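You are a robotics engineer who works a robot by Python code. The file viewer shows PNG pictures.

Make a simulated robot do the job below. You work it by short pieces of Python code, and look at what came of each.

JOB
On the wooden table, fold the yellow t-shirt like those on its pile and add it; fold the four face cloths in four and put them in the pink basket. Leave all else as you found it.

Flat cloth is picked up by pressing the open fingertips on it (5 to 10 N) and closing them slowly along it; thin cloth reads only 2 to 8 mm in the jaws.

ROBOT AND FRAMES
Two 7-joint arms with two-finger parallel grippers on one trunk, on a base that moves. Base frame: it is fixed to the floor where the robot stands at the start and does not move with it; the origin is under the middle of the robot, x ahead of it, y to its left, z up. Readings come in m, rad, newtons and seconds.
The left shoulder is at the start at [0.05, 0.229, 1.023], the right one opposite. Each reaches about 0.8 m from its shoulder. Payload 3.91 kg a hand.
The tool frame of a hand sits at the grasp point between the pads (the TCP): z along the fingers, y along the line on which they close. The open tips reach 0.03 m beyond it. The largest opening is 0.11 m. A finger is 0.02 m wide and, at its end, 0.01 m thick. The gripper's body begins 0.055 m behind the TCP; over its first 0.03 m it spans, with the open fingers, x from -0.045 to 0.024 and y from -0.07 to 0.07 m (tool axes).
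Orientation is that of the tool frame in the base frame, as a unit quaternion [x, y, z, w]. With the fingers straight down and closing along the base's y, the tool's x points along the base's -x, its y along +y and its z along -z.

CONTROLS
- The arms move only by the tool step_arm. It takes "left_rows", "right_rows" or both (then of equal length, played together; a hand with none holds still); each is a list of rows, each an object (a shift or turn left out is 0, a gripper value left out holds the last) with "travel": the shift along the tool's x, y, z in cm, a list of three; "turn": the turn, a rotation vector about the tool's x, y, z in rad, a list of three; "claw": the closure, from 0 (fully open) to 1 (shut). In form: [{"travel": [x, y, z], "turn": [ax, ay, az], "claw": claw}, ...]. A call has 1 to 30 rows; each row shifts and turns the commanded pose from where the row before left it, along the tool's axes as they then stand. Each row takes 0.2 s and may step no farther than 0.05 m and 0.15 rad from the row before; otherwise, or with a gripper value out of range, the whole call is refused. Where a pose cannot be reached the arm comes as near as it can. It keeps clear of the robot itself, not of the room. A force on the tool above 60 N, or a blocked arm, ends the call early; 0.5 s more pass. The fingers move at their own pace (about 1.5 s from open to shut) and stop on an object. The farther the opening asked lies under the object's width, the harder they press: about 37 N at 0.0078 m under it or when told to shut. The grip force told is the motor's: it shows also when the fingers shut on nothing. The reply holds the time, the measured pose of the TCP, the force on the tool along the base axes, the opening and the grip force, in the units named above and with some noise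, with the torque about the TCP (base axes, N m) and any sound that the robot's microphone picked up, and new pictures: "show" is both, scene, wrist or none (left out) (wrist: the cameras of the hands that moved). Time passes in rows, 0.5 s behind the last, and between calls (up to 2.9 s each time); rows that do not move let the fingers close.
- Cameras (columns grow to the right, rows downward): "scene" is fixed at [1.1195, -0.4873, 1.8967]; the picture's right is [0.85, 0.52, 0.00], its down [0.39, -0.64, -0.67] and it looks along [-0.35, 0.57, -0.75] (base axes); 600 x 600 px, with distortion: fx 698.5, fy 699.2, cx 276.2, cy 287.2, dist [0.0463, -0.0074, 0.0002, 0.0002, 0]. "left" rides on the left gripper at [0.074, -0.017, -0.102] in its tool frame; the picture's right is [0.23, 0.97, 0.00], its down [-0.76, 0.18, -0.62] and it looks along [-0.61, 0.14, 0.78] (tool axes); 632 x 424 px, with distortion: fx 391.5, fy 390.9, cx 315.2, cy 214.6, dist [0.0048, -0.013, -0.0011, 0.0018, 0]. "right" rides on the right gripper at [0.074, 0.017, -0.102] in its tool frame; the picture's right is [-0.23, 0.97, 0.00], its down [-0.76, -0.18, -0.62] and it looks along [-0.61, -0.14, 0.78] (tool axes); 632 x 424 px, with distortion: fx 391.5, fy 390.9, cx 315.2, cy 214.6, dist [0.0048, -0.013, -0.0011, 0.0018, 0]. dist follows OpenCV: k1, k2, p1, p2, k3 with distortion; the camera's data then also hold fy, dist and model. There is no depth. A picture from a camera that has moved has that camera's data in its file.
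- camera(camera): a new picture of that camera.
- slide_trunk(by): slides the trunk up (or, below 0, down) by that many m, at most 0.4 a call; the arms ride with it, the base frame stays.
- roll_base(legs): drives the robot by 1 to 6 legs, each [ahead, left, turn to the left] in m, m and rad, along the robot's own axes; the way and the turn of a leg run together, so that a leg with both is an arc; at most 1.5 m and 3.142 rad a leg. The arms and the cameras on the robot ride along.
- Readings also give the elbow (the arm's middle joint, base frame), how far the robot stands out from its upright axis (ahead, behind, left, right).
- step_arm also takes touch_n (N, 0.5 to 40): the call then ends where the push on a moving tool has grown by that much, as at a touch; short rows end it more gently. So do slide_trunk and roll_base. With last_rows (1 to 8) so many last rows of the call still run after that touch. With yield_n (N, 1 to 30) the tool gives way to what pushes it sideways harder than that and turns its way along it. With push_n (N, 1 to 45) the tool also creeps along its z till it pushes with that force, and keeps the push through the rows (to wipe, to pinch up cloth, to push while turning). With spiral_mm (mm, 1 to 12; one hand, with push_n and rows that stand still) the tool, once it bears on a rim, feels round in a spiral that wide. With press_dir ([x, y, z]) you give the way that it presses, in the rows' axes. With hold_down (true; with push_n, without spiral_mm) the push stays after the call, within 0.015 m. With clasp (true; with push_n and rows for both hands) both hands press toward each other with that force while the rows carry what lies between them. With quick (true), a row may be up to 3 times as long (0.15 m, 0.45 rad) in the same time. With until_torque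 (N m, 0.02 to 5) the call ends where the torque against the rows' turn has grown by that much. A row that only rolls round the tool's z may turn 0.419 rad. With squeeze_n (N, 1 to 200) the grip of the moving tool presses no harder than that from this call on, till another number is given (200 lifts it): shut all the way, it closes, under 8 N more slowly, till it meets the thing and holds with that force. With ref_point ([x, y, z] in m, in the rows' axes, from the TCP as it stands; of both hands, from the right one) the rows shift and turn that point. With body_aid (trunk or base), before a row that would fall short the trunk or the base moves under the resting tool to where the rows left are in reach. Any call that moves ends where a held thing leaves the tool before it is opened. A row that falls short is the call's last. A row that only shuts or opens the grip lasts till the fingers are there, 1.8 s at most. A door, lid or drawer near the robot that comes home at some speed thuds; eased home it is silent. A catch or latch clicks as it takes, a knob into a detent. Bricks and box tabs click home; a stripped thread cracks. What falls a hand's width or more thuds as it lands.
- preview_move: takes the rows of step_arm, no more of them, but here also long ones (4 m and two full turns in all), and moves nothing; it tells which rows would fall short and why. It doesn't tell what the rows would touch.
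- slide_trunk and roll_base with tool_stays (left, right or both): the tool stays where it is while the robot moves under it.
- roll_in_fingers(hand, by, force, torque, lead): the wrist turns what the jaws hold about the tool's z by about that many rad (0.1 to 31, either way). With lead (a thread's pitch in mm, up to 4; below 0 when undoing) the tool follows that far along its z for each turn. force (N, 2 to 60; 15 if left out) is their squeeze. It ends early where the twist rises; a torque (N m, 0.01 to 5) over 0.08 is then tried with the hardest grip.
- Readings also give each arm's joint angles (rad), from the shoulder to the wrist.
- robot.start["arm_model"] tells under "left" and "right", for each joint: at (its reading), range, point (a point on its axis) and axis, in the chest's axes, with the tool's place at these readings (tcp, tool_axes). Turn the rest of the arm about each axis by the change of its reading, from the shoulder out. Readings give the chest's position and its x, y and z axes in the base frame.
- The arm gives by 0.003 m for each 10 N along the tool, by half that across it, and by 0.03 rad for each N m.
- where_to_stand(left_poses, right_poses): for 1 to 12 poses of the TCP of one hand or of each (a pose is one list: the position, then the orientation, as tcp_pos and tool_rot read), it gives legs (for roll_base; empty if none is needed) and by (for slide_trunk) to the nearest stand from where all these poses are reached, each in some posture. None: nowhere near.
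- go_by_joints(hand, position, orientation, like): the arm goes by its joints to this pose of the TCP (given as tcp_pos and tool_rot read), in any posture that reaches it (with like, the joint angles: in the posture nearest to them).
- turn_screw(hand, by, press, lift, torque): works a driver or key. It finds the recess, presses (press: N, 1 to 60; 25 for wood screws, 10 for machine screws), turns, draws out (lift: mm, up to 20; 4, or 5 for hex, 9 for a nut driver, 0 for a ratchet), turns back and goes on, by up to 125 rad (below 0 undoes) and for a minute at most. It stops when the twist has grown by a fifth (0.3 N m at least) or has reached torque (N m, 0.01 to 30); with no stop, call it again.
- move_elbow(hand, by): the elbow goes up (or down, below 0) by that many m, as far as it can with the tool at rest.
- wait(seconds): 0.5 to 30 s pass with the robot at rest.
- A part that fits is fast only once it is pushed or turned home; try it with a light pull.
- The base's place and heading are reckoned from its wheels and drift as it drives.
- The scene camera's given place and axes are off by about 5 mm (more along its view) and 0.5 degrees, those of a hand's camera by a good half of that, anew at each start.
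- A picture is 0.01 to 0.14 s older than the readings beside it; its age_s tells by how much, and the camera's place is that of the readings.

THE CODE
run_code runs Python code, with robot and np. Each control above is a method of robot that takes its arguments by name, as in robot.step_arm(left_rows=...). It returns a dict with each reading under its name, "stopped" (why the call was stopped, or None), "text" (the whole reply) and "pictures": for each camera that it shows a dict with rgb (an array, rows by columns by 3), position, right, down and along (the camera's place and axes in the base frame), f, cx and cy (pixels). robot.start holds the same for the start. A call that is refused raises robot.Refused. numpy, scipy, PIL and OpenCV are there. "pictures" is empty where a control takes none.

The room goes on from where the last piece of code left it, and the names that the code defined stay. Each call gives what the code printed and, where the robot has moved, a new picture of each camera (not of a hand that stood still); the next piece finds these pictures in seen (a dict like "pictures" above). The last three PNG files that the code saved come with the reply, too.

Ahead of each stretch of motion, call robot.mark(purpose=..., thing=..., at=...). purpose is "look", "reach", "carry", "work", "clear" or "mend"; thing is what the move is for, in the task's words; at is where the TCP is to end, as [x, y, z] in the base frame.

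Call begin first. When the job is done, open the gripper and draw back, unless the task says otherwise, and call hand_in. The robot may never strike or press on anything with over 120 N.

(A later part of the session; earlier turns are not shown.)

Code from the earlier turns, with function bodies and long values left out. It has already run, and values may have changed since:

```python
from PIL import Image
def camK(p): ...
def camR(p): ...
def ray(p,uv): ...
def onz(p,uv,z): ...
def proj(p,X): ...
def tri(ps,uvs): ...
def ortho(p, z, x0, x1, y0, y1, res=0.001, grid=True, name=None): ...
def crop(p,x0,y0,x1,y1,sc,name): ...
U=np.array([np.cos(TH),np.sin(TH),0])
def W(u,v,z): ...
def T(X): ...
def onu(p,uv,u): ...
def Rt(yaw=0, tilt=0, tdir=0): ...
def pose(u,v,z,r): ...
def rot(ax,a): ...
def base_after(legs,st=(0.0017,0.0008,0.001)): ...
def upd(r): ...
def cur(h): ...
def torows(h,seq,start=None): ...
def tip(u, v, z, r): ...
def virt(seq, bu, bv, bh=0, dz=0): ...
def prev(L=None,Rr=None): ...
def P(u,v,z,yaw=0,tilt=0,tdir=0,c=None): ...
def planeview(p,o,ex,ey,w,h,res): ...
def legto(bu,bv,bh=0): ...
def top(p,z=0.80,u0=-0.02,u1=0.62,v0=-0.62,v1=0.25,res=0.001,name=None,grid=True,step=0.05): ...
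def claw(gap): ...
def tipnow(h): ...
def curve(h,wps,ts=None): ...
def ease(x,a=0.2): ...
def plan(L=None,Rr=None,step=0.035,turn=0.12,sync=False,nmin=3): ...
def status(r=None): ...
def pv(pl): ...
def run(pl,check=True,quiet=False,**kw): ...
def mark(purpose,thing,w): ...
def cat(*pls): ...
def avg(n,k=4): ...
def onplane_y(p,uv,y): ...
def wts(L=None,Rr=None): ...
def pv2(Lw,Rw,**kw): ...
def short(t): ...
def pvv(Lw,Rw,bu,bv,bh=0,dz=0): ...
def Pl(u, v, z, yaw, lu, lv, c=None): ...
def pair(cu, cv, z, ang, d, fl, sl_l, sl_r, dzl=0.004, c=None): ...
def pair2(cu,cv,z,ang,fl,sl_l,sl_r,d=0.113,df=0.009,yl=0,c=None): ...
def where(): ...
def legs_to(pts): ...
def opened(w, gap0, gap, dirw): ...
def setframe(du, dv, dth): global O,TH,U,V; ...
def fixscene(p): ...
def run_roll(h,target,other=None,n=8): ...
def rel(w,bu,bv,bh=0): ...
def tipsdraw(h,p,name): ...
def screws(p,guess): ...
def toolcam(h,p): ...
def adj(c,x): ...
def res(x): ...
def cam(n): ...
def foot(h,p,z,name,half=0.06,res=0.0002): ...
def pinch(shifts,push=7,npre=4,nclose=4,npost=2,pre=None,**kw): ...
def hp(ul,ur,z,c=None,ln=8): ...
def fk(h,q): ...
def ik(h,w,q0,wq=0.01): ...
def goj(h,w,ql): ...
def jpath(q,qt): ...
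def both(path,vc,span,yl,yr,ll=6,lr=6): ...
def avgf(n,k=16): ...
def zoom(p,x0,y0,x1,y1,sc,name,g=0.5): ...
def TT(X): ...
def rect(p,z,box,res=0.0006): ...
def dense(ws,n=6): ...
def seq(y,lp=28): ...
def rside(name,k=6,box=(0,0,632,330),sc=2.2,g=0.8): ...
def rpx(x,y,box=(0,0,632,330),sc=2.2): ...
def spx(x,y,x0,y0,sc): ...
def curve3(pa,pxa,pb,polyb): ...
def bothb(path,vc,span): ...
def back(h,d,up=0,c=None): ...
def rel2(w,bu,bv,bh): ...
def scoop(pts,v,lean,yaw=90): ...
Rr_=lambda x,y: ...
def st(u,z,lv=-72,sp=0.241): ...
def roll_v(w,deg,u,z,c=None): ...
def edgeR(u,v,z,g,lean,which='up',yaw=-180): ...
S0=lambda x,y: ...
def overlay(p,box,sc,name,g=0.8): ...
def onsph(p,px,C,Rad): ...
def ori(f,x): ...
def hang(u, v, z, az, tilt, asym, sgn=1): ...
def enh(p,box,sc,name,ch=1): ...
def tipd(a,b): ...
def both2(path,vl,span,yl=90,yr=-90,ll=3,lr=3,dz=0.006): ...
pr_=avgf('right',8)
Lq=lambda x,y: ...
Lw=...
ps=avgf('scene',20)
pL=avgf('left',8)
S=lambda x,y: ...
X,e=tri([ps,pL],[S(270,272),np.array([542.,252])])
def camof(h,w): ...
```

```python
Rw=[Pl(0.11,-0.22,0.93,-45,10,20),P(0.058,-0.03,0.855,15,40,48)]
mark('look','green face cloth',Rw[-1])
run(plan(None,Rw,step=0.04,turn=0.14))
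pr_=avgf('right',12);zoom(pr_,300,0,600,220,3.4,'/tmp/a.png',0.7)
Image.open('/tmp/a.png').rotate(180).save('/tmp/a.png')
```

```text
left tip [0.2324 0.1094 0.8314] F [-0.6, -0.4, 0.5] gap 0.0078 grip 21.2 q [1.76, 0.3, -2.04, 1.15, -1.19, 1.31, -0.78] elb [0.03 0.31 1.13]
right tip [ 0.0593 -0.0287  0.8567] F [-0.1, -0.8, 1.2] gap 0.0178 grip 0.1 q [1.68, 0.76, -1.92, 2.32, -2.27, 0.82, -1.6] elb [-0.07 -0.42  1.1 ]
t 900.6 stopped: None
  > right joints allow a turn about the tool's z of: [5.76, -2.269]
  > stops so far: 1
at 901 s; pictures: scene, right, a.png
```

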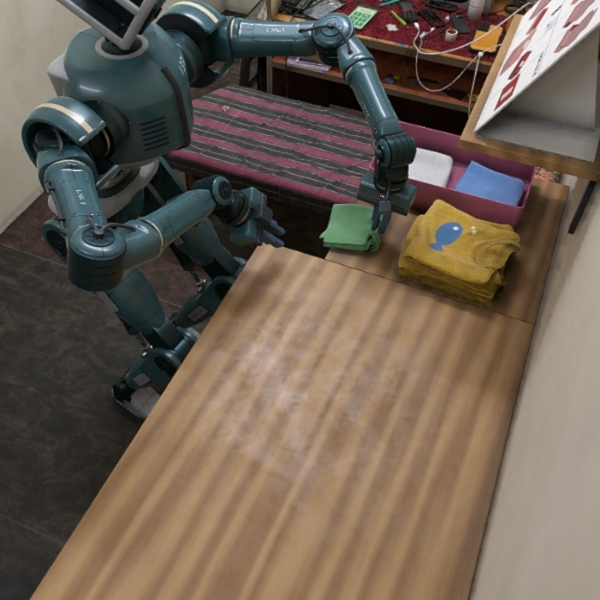

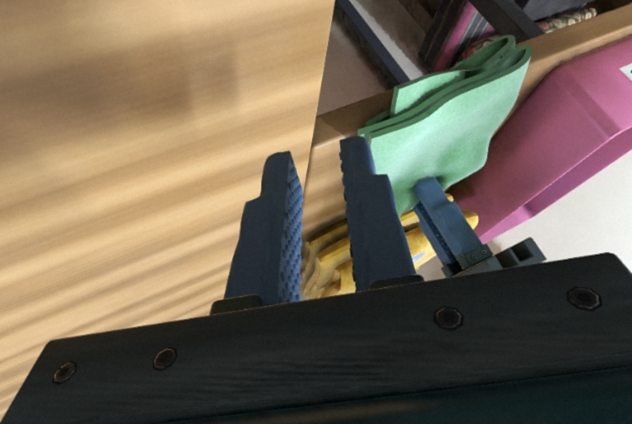

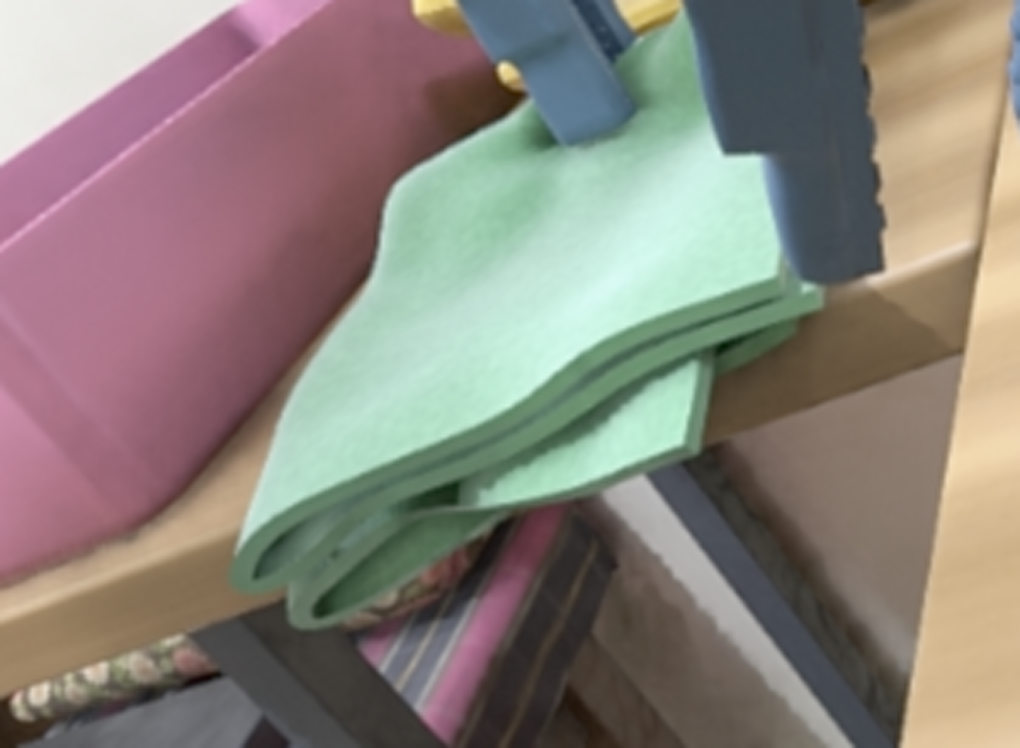

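```python
pr_=avgf('right',40)
zoom(pr_,380,20,540,130,7,'/tmp/a.png',0.6);Image.open('/tmp/a.png').rotate(205,resample=Image.BICUBIC,expand=True).save('/tmp/a.png')
B=dict(box=(300,0,600,220),sc=3.4)
for k,(a,b) in {'crTop':((270,272),(237,570)),'L1':((190,577),(778,285)),'L2':((187,606),(820,300)),'L3':((155,540),(692,450))}.items():
    X,e=tri([ps,pr_],[S(*a),rpx(*b,**B)]);print(k,TT(X),e)
for k,a,u in [('crBot',(300,615),0.115),('crBot',(300,615),0.125),('L4',(795,330),0.125),('L4',(795,330),0.135)]:
    d=ray(pr_,rpx(*a,**B))[0];o=np.array(pr_['position']);t=(u-T(o)[0])/(d@U);print(k,TT(o+d*t))
```

```text
crTop [0.104  0.1745 0.8073] [array([-0.1, -1.2]), array([-4.4, -0.3])]
L1 [0.1301 0.0441 0.8098] [array([ 0.3, -1.1]), array([-3.8, -1. ])]
L2 [0.1314 0.0393 0.8029] [array([ 0.3, -1. ]), array([-3.2, -0.9])]
L3 [0.1107 0.0687 0.794 ] [array([ 0.2, -0.9]), array([-3.1, -0.8])]
crBot [0.115  0.1896 0.785 ]
crBot [0.125  0.2043 0.7777]
L4 [0.125  0.0454 0.8038]
L4 [0.135  0.0521 0.7978]
at 901 s; pictures: a.png
```

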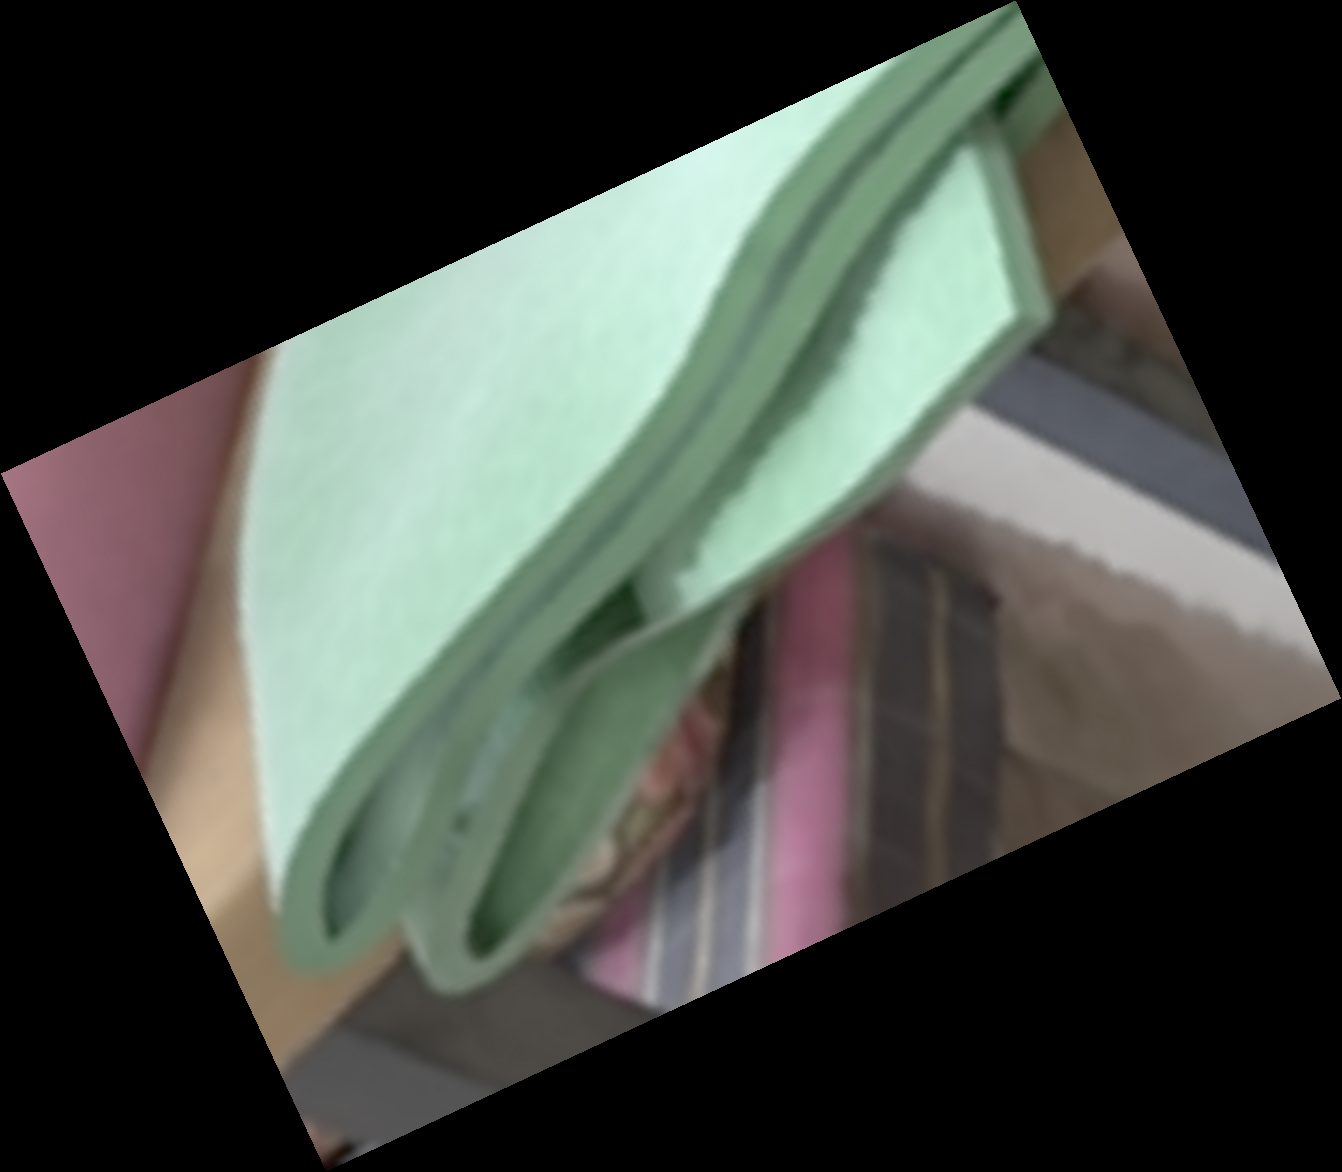

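```python
SO=(-0.19,-0.68,0)
Rv=Pl(0.29,-0.93,1.0,0,0,0,claw(0.04));Rt_=rel2(Rv,*SO)
p,r=cur('left')
Lw=[P(0.235,0.11,0.86,90,0,0,claw(0.028)),P(0.20,0.112,0.892,90,14,0,claw(0.045)),P(0.11,0.115,0.875,90,42,0,claw(0.09)),P(0.08,0.116,0.83,90,56,0,0.0)]
Rw=[P(0.07,-0.12,0.91,8,28,48),Rt_]
pl=plan(Lw,Rw,step=0.028);n=len(pl['left'])
pl['left']=[(p,r,claw(0.016)),(p,r,claw(0.024)),(p,r,claw(0.026))]+[(a,b,min(c,claw(0.026))) for a,b,c in pl['left']]
pl['right']=pl['right']+[pl['right'][-1]]*3
print(len(pl['left']),pv(pl))
mark('reach','green face cloth',Lw[-1])
run(pl)
ps=avgf('scene',20);enh(ps,(300,170,410,270),8,'/tmp/c.png');pL=avgf('left',8);zoom(pL,150,0,500,280,3,'/tmp/b.png',0.9)
```

```text
16 every row is in reach
left tip [0.0801 0.1153 0.8306] F [-0.3, 0.3, 0.5] gap 0.1078 grip 0.2 q [1.83, 0.29, -2.4, 2.42, -2.73, 1.62, 0.92] elb [0.03 0.31 1.15]
right tip [ 0.1265 -0.2572  0.9999] F [0.2, -0.4, 0.4] gap 0.0403 grip 0.0 q [2.13, 0.82, -1.93, 1.62, -1.2, 1.62, -2.39] elb [-0.12 -0.43  1.2 ]
t 904.3 stopped: None
  > left joints allow a turn about the tool's z of: [4.189, -2.269]
  > right joints allow a turn about the tool's z of: [5.585, -0.524]
  > stops so far: 1
at 904 s; pictures: scene, right, left, c.png, b.png
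```

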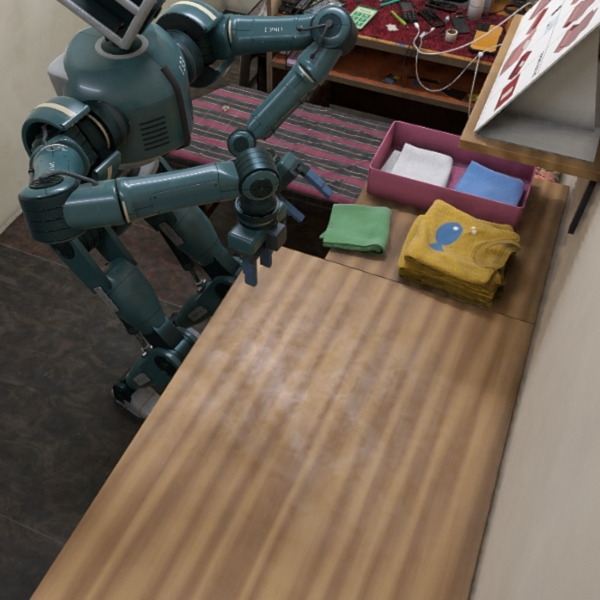

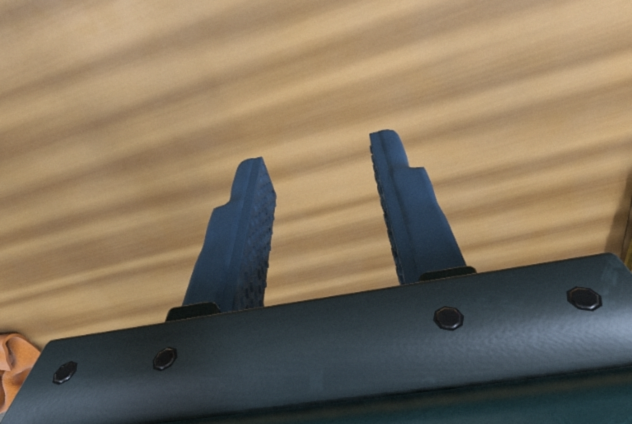

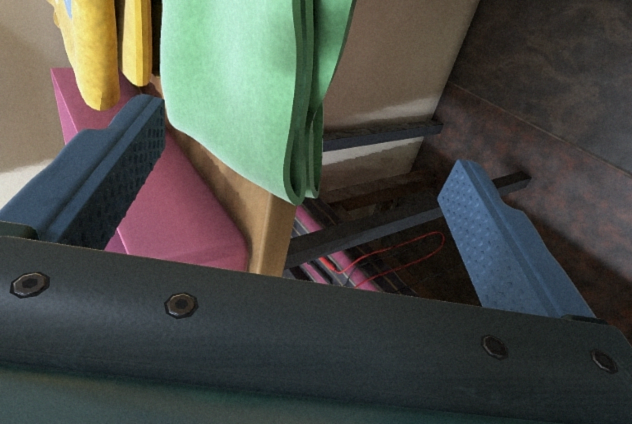

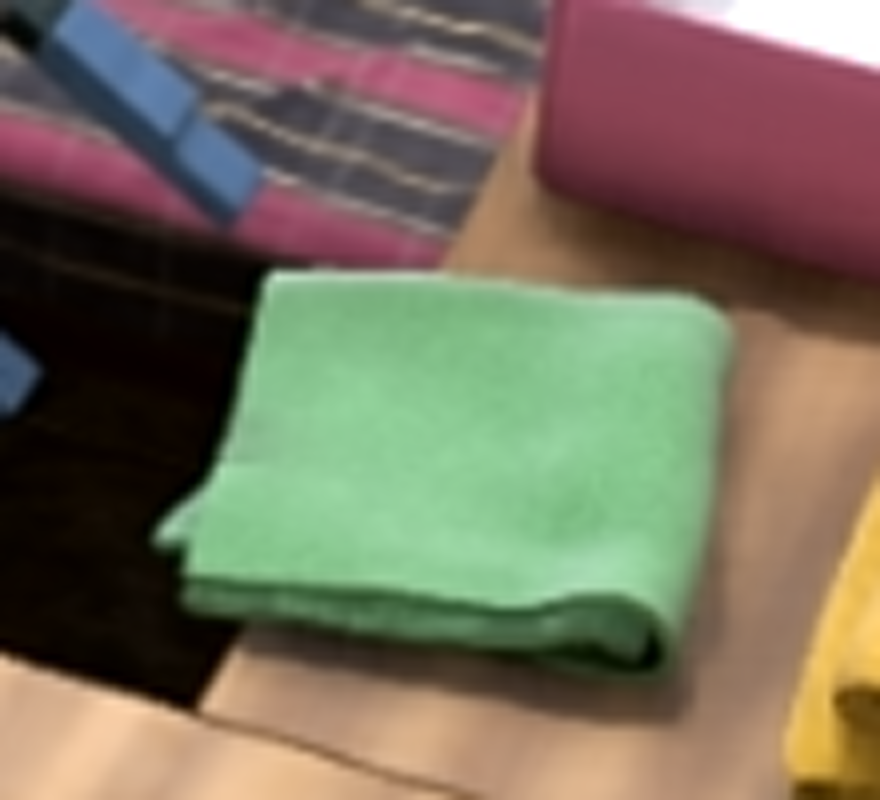

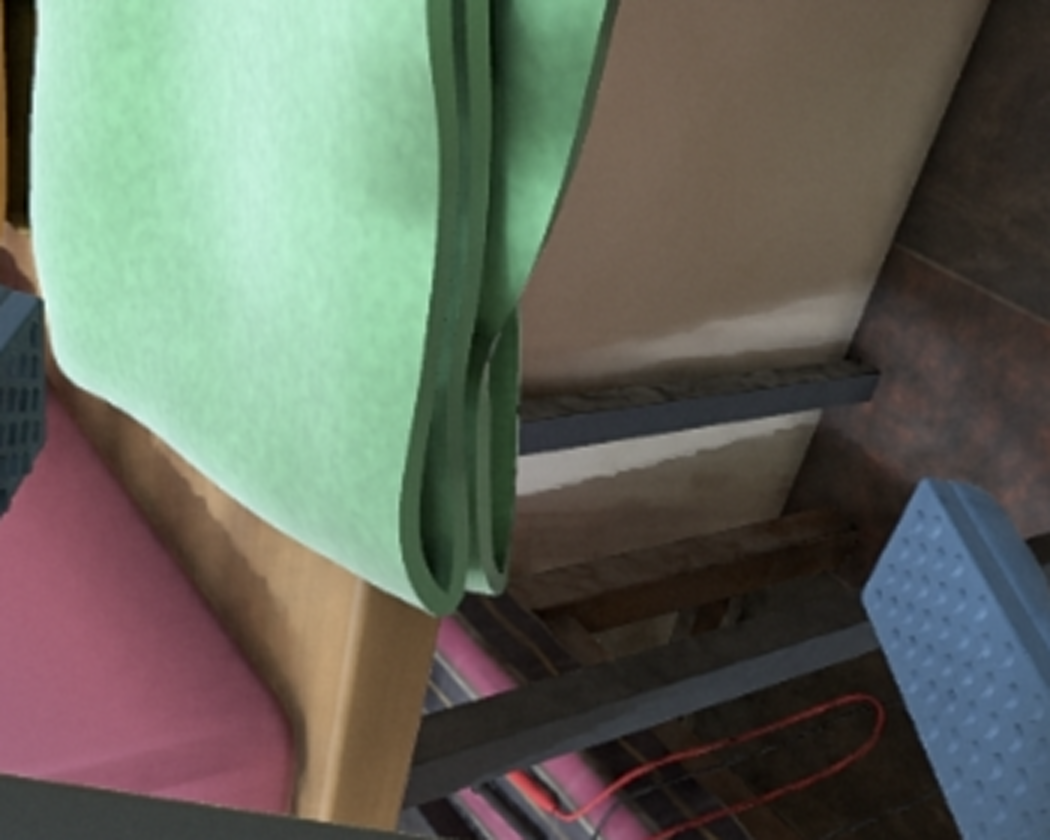

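```python
Lq=lambda x,y:spx(x,y,150,0,3)
print('L3');_=curve3(pL,[Lq(*a) for a in[(615,3),(585,120),(545,245),(500,330),(478,450),(495,590)]],pr_,[rpx(*a,**B) for a in[(692,455),(600,487),(540,502),(460,507),(410,510),(360,545),(305,590),(298,620)]])
print('L1');_=curve3(pL,[Lq(*a) for a in[(438,3),(450,170),(430,370),(410,540)]],pr_,[rpx(*a,**B) for a in[(778,288),(650,325),(580,360),(510,415),(380,475),(270,530),(240,570)]])
print('L4');_=curve3(pL,[Lq(*a) for a in[(519,340),(516,460)]],pr_,[rpx(*a,**B) for a in[(330,622),(400,585),(500,520),(540,500)]])
```

```text
L3
[0.1125 0.0696 0.7976] 19.3
[0.1361 0.0915 0.7789] 8.3
[0.1701 0.1272 0.7529] 0.0
[0.2138 0.1704 0.7225] 0.2
[0.1764 0.1823 0.7513] 0.0
[0.1067 0.1639 0.7986] 0.3
L1
[0.1866 0.0869 0.7802] 0.0
[0.1277 0.0965 0.8124] 0.0
[0.1361 0.1351 0.8015] 0.2
[0.129  0.1674 0.8028] 0.2
L4
[0.1332 0.13   0.7829] 8.1
[0.1368 0.1579 0.7746] 0.0
at 904 s; pictures: none, as the robot has not moved
```

```python
def onu(p,px,u):
    d=ray(p,px)[0];o=np.array(p['position']);return TT(o+d*(u-T(o)[0])/(d@U))
for k,a in [('L3',(585,120)),('L3',(545,245)),('L3',(500,330)),('L4',(519,340)),('L4',(516,460)),('L1',(450,170)),('L1',(430,370))]:
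    print(k,onu(pL,Lq(*a),0.112),onu(pL,Lq(*a),0.125))
```

```text
L3 [0.112  0.0832 0.8028] [0.125  0.0872 0.7913]
L3 [0.112  0.1014 0.804 ] [0.125  0.1071 0.7925]
L3 [0.112  0.1149 0.8084] [0.125  0.122  0.7974]
L4 [0.112  0.1168 0.8041] [0.125  0.1241 0.7927]
L4 [0.112  0.1396 0.7977] [0.125  0.1492 0.7856]
L1 [0.112  0.0908 0.8238] [0.125  0.0955 0.8144]
L1 [0.112  0.1208 0.8199] [0.125  0.1285 0.81  ]
at 904 s; pictures: none, as the robot has not moved
```

```python
w=scoop([(0.085,0.770,0.10),(0.125,0.763,0.095),(0.142,0.767,0.09),(0.140,0.779,0.08),(0.137,0.789,0.066),(0.137,0.798,0.054),(0.141,0.806,0.044)],0.114,62)
pl=plan(w,None,step=0.012);print(len(pl['left']),pv(pl))
mark('reach','green face cloth',w[-1])
run(pl,touch_n=8)
pL=avgf('left',8);zoom(pL,150,0,560,300,2.6,'/tmp/b.png',0.9)
```

```text
14 every row is in reach
left tip [0.1516 0.1142 0.8262] F [-0.6, 0.7, 0.3] gap 0.045 grip 0.2 q [1.84, 0.27, -2.48, 2.22, -2.82, 1.49, 0.9] elb [0.03 0.3  1.15]
right tip [ 0.1265 -0.2573  0.9999] F [0.3, -0.4, 0.5] gap 0.0403 grip 0.1 q [2.13, 0.82, -1.93, 1.63, -1.2, 1.62, -2.39] elb [-0.12 -0.43  1.2 ]
t 909.5 stopped: None
  > left joints allow a turn about the tool's z of: [4.014, -2.094]
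  > stops so far: 1
at 910 s; pictures: scene, left, b.png
```

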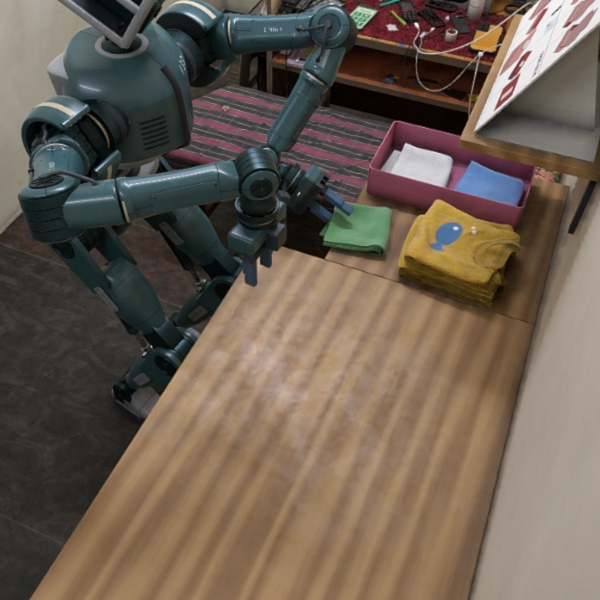

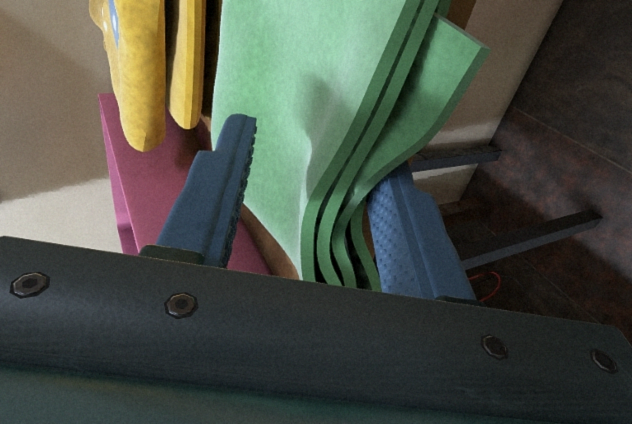

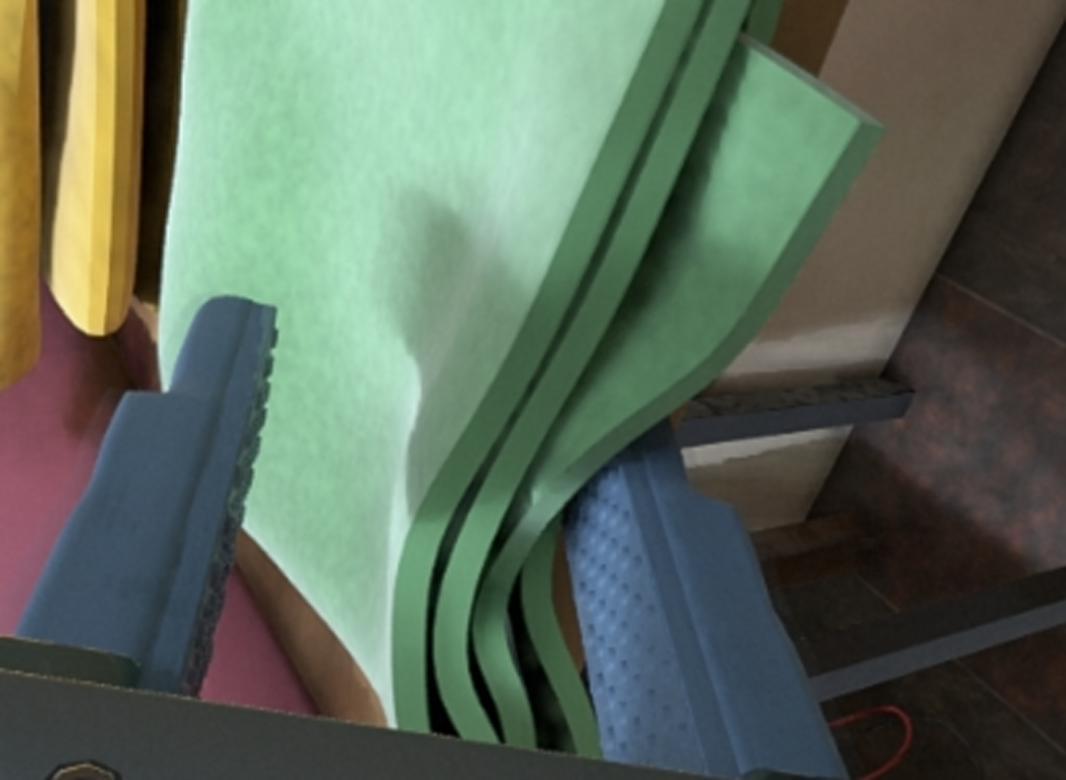

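```python
w=scoop([(0.143,0.809,0.03),(0.144,0.810,0.018),(0.144,0.810,0.0)],0.114,62)
pl=plan(w,None,step=0.005,nmin=4);pl['left']+=[pl['left'][-1]]*4
mark('reach','green face cloth',w[-1])
run(pl,squeeze_n=20)
pL=avgf('left',8);zoom(pL,150,0,560,300,2.6,'/tmp/b.png',0.8)
ps=avgf('scene',12)
im=top(ps,z=0.835,u0=0.12,u1=0.56,v0=0.2,v1=0.48,res=0.0005,name='/tmp/a.png',step=0.02)
```

```text
left tip [0.1471 0.1144 0.8157] F [0.0, 0.5, 0.9] gap 0.0106 grip 17.6 q [1.81, 0.26, -2.49, 2.21, -2.85, 1.51, 0.91] elb [0.03 0.3  1.14]
right tip [ 0.1266 -0.2573  0.9999] F [0.3, -0.4, 0.4] gap 0.0403 grip 0.0 q [2.13, 0.82, -1.93, 1.63, -1.2, 1.62, -2.39] elb [-0.12 -0.43  1.2 ]
t 911.8 stopped: None
  > left joints allow a turn about the tool's z of: [4.014, -2.094]
  > stops so far: 1
at 912 s; pictures: scene, left, b.png, a.png
```

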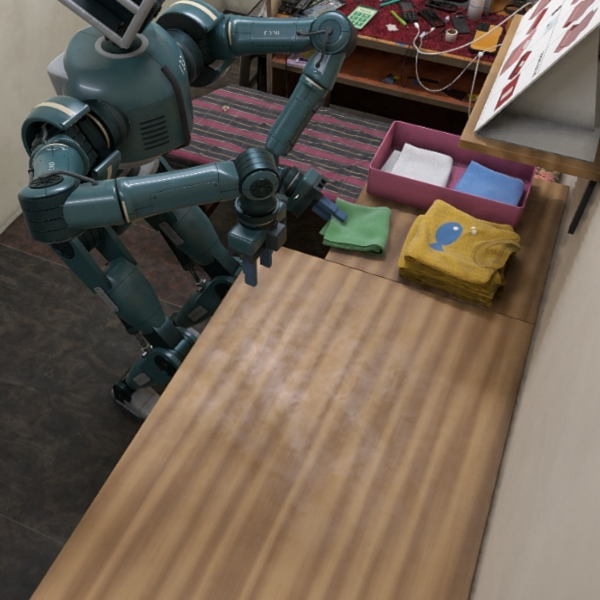

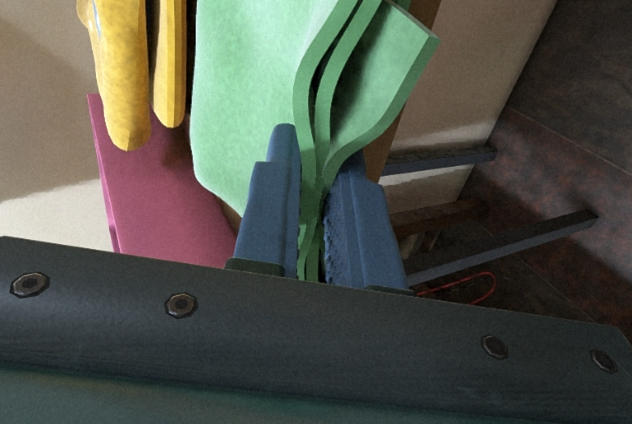

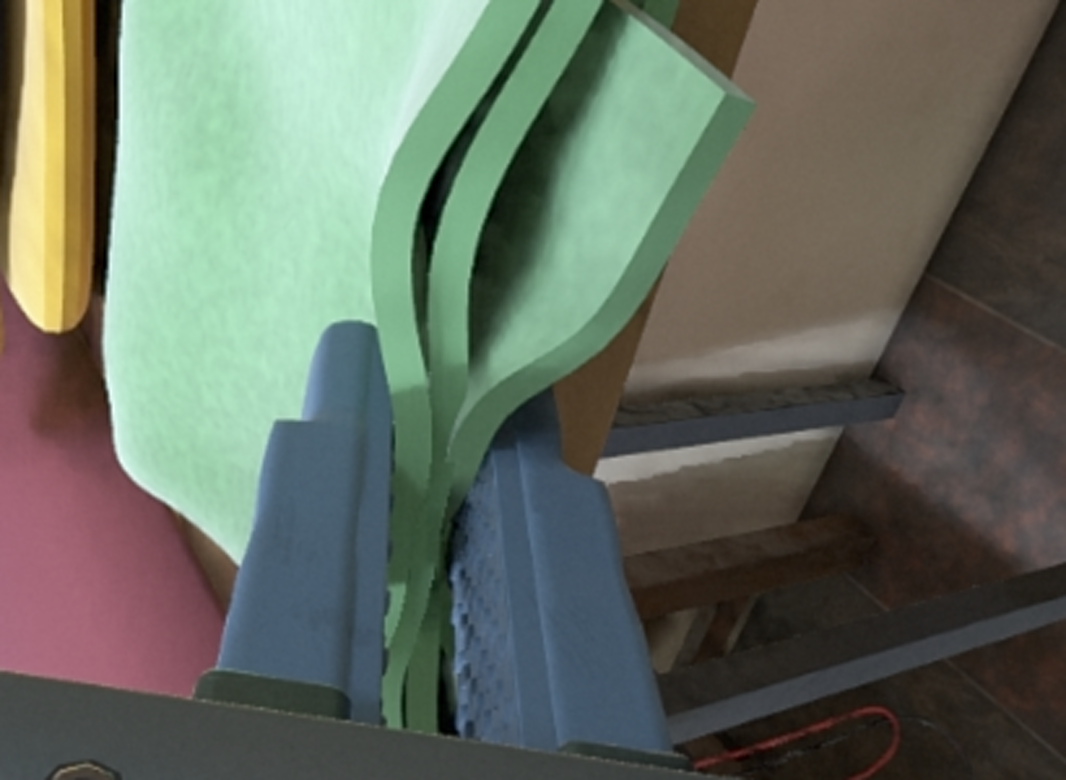

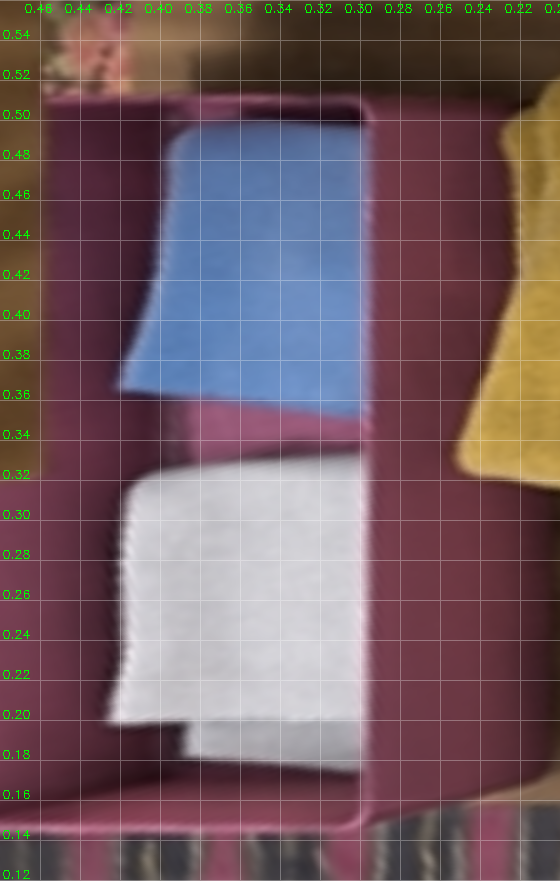

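```python
Q=lambda u,v,z,ln,a=-7:P(u,v,z,90+a,ln,a)
Lw=[P(0.152,0.116,0.875,90,58),P(0.172,0.14,0.985,90,52),Q(0.215,0.22,1.015,51,-2),Q(0.31,0.32,1.005,50,-5),Q(0.41,0.333,0.985,50),Q(0.455,0.333,0.962,50)]
L3_=[Q(0.456,0.333,0.94,50),Q(0.436,0.333,0.915,47),Q(0.411,0.333,0.886,43),Q(0.391,0.333,0.855,39)]
pl=plan(Lw,None,step=0.025);print(len(pl['left']),pv(pl),prev(Lw+L3_,None))
mark('carry','green face cloth',L3_[-1])
run(pl)
```

```text
33 every row is in reach every row is in reach
left tip [0.4558 0.3324 0.9631] F [-0.6, 0.5, 0.0] gap 0.0106 grip 17.4 q [1.76, 0.65, -1.95, 0.87, -1.44, 0.61, -1.36] elb [-0.01  0.4   1.13]
right tip [ 0.1272 -0.2579  0.9996] F [0.3, -0.6, 0.6] gap 0.0403 grip 0.0 q [2.13, 0.82, -1.93, 1.62, -1.2, 1.62, -2.39] elb [-0.12 -0.43  1.2 ]
t 919.1 stopped: None
  > left joints allow a turn about the tool's z of: [1.571, -4.538]
  > stops so far: 1
at 919 s; pictures: scene, left
```

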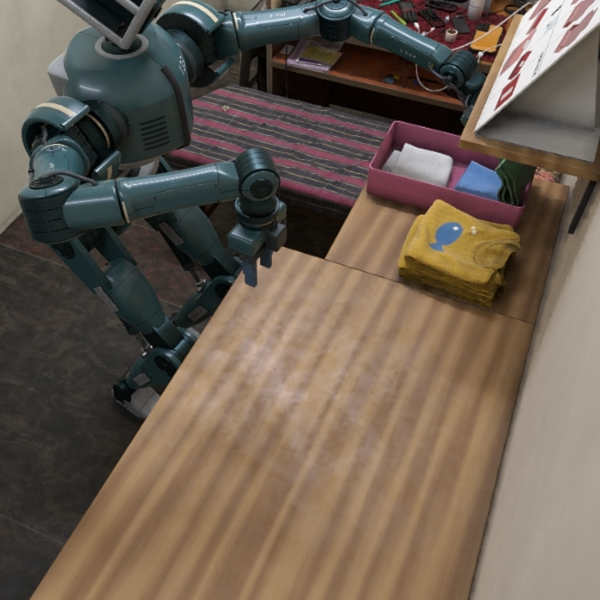

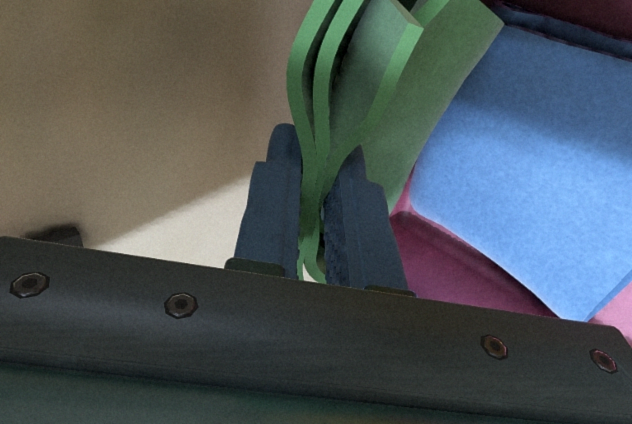

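```python
pL=avgf('left',8);ps=avgf('scene',8);zoom(ps,370,90,570,260,5,'/tmp/c.png',0.8);zoom(pL,100,0,600,300,2.0,'/tmp/b.png',0.8)
```

```text
at 920 s; pictures: c.png, b.png
```

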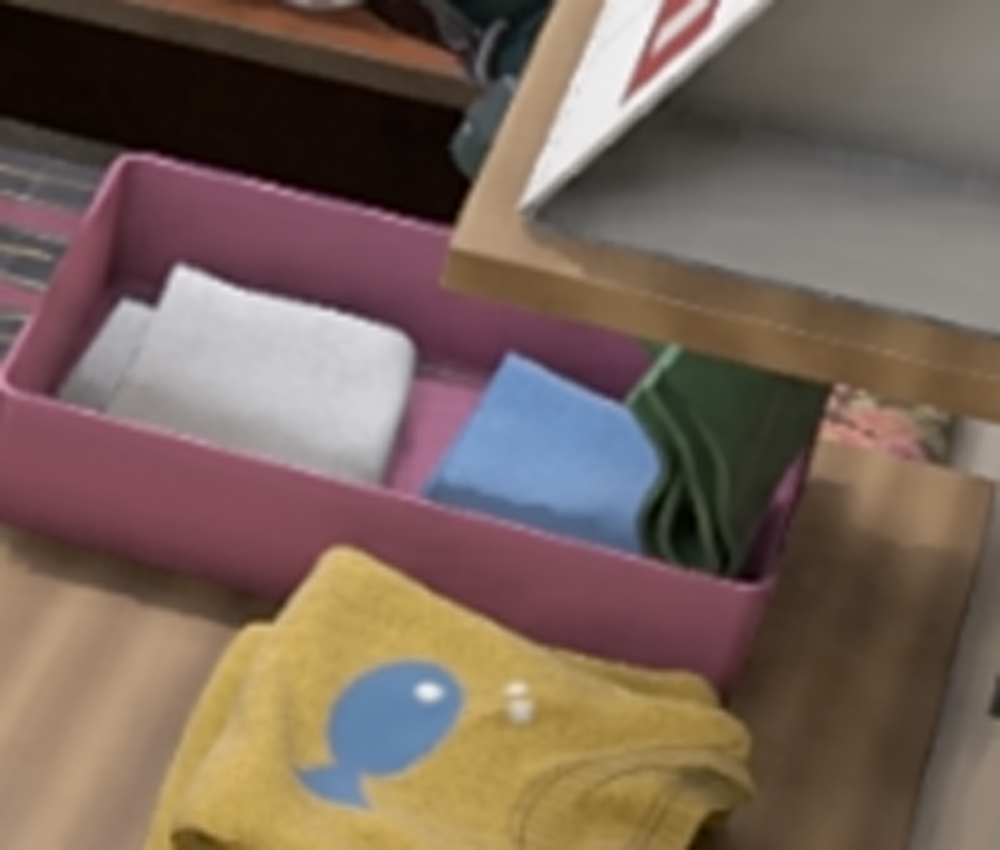

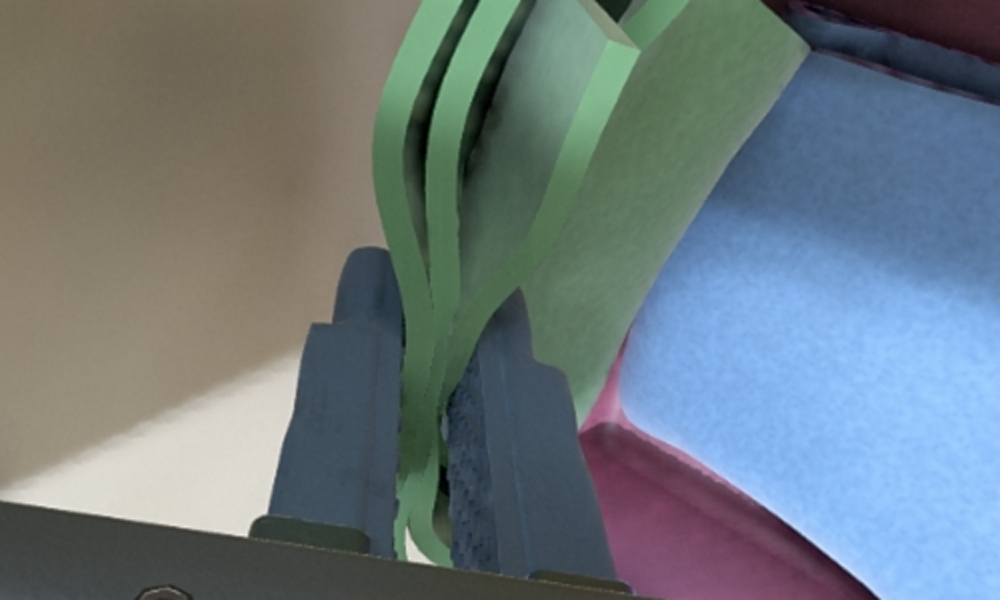

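```python
L3_=[Q(0.446,0.333,0.952,49),Q(0.444,0.333,0.935,48),Q(0.428,0.333,0.911,46),Q(0.406,0.333,0.884,43),Q(0.388,0.333,0.856,39)]
mark('carry','green face cloth',L3_[-1])
run(plan(L3_,None,step=0.014),touch_n=8)
pL=avgf('left',8);ps=avgf('scene',8);zoom(ps,370,90,570,260,5,'/tmp/c.png',0.8);zoom(pL,60,0,600,300,1.9,'/tmp/b.png',0.8)
```

```text
left tip [0.3878 0.3343 0.8564] F [-0.3, 0.2, 0.6] gap 0.0104 grip 18.4 q [1.73, 0.76, -2.09, 1.14, -1.57, 0.61, -1.15] elb [-0.02  0.44  1.11]
right tip [ 0.127  -0.2579  0.9996] F [0.2, -0.6, 0.5] gap 0.0403 grip 0.0 q [2.13, 0.82, -1.93, 1.62, -1.2, 1.61, -2.39] elb [-0.12 -0.43  1.2 ]
t 925.2 stopped: None
  > left joints allow a turn about the tool's z of: [1.745, -4.189]
  > stops so far: 1
at 926 s; pictures: scene, left, c.png, b.png
```

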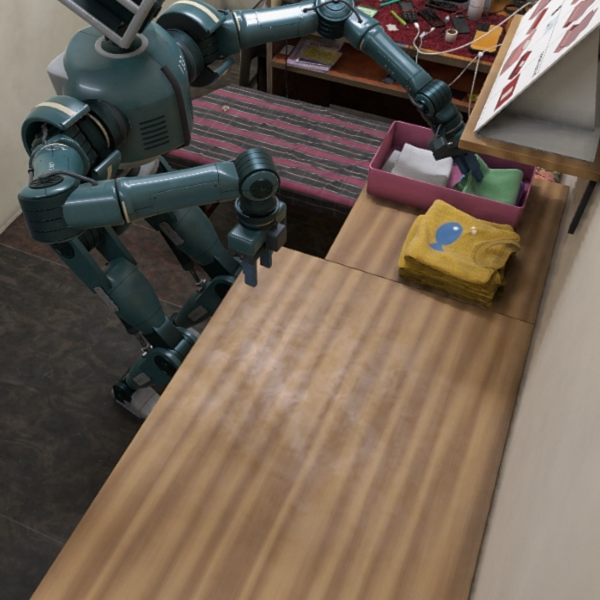

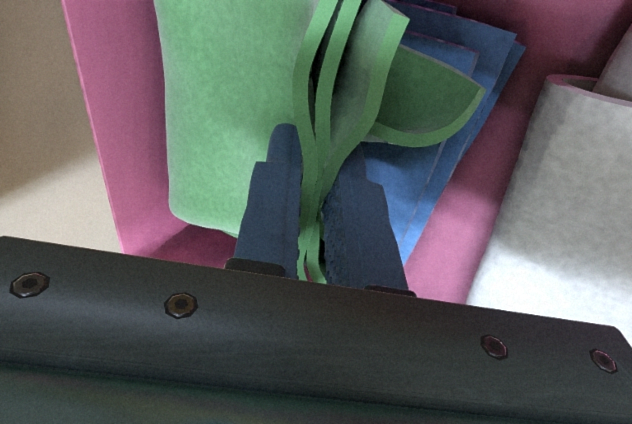

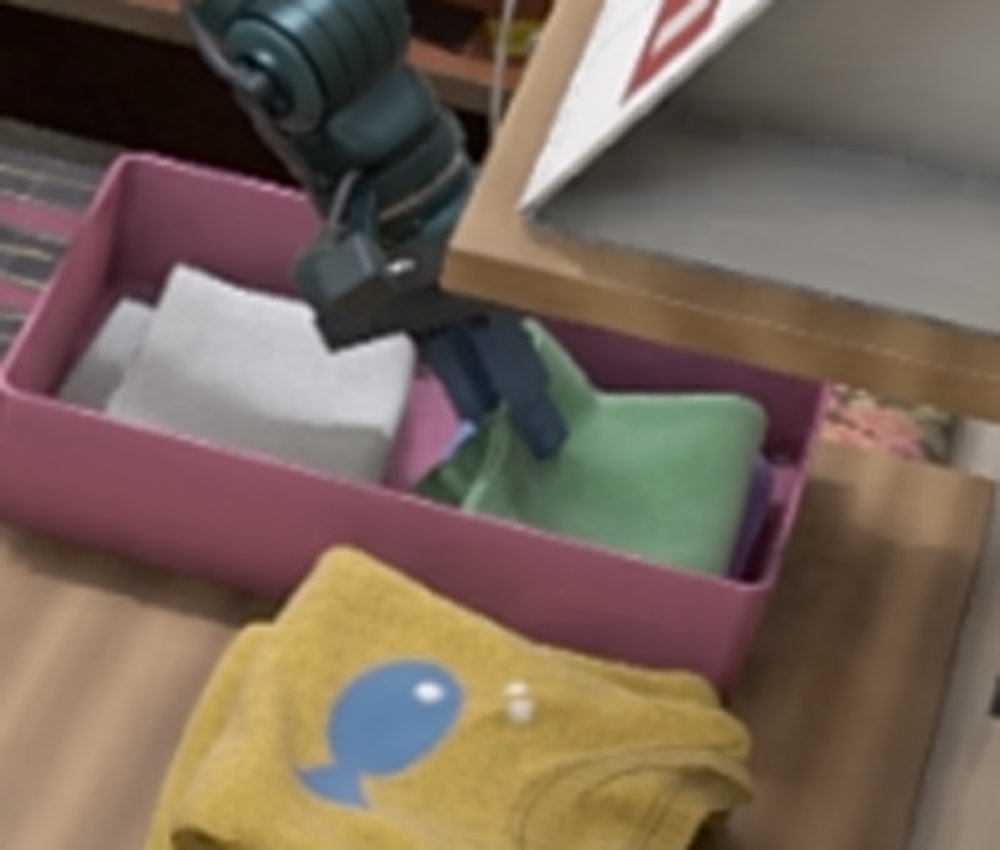

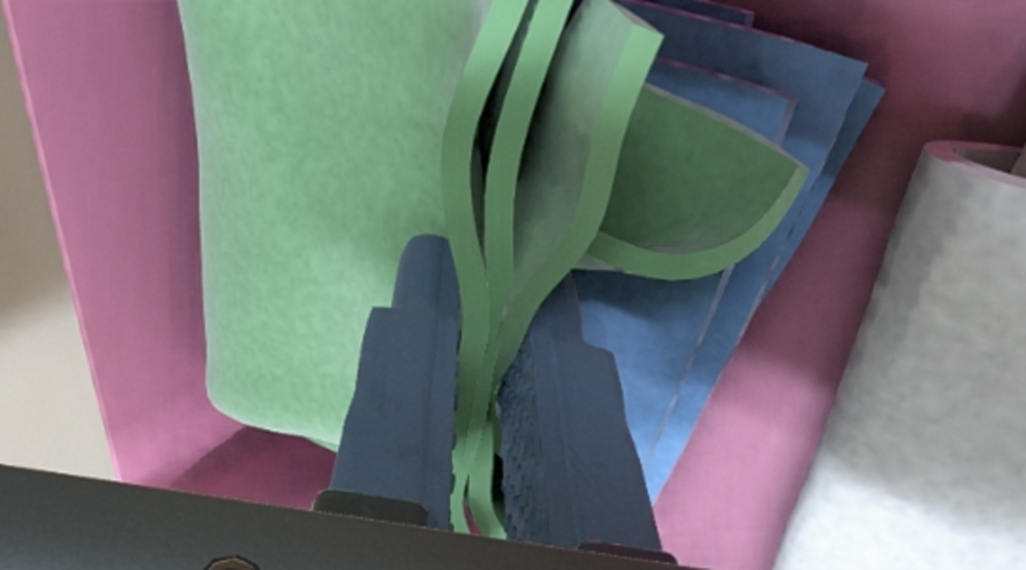

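```python
p,r=cur('left');up=np.array([0,0,1.])
sq=[(p+up*0.003,r,claw(0.018)),(p+up*0.006-U*0.002,r,claw(0.026)),(p+up*0.009-U*0.004,r,claw(0.032)),(p+up*0.009-U*0.004,r,claw(0.032))]
p1=sq[-1][0]
sq+=[(p1-r.apply([0,0,d]),r,claw(0.032)) for d in(0.006,0.016,0.028,0.04,0.05)]
mark('clear','green face cloth',sq[-1])
run({'left':sq},quiet=True)
run(plan([Pl(0.355,0.30,0.925,88,32,-2),Pl(0.36,0.275,0.935,92,28,0)],None,step=0.02))
pL=avgf('left',12);ps=avgf('scene',8);zoom(ps,370,90,570,260,5,'/tmp/c.png',0.8);zoom(pL,60,0,560,300,2.0,'/tmp/b.png',0.7)
```

```text
left tip [0.3604 0.2745 0.9356] F [-0.2, 0.2, 0.2] gap 0.0322 grip 0.0 q [1.93, 0.62, -2.09, 1.16, -1.46, 1.0, -0.94] elb [-0.01  0.4   1.17]
right tip [ 0.1271 -0.2575  0.9999] F [0.4, -0.5, 0.6] gap 0.0403 grip 0.0 q [2.13, 0.82, -1.93, 1.62, -1.2, 1.62, -2.39] elb [-0.12 -0.43  1.2 ]
t 929.8 stopped: None
  > left joints allow a turn about the tool's z of: [1.92, -4.014]
  > stops so far: 1
at 930 s; pictures: scene, left, c.png, b.png
```

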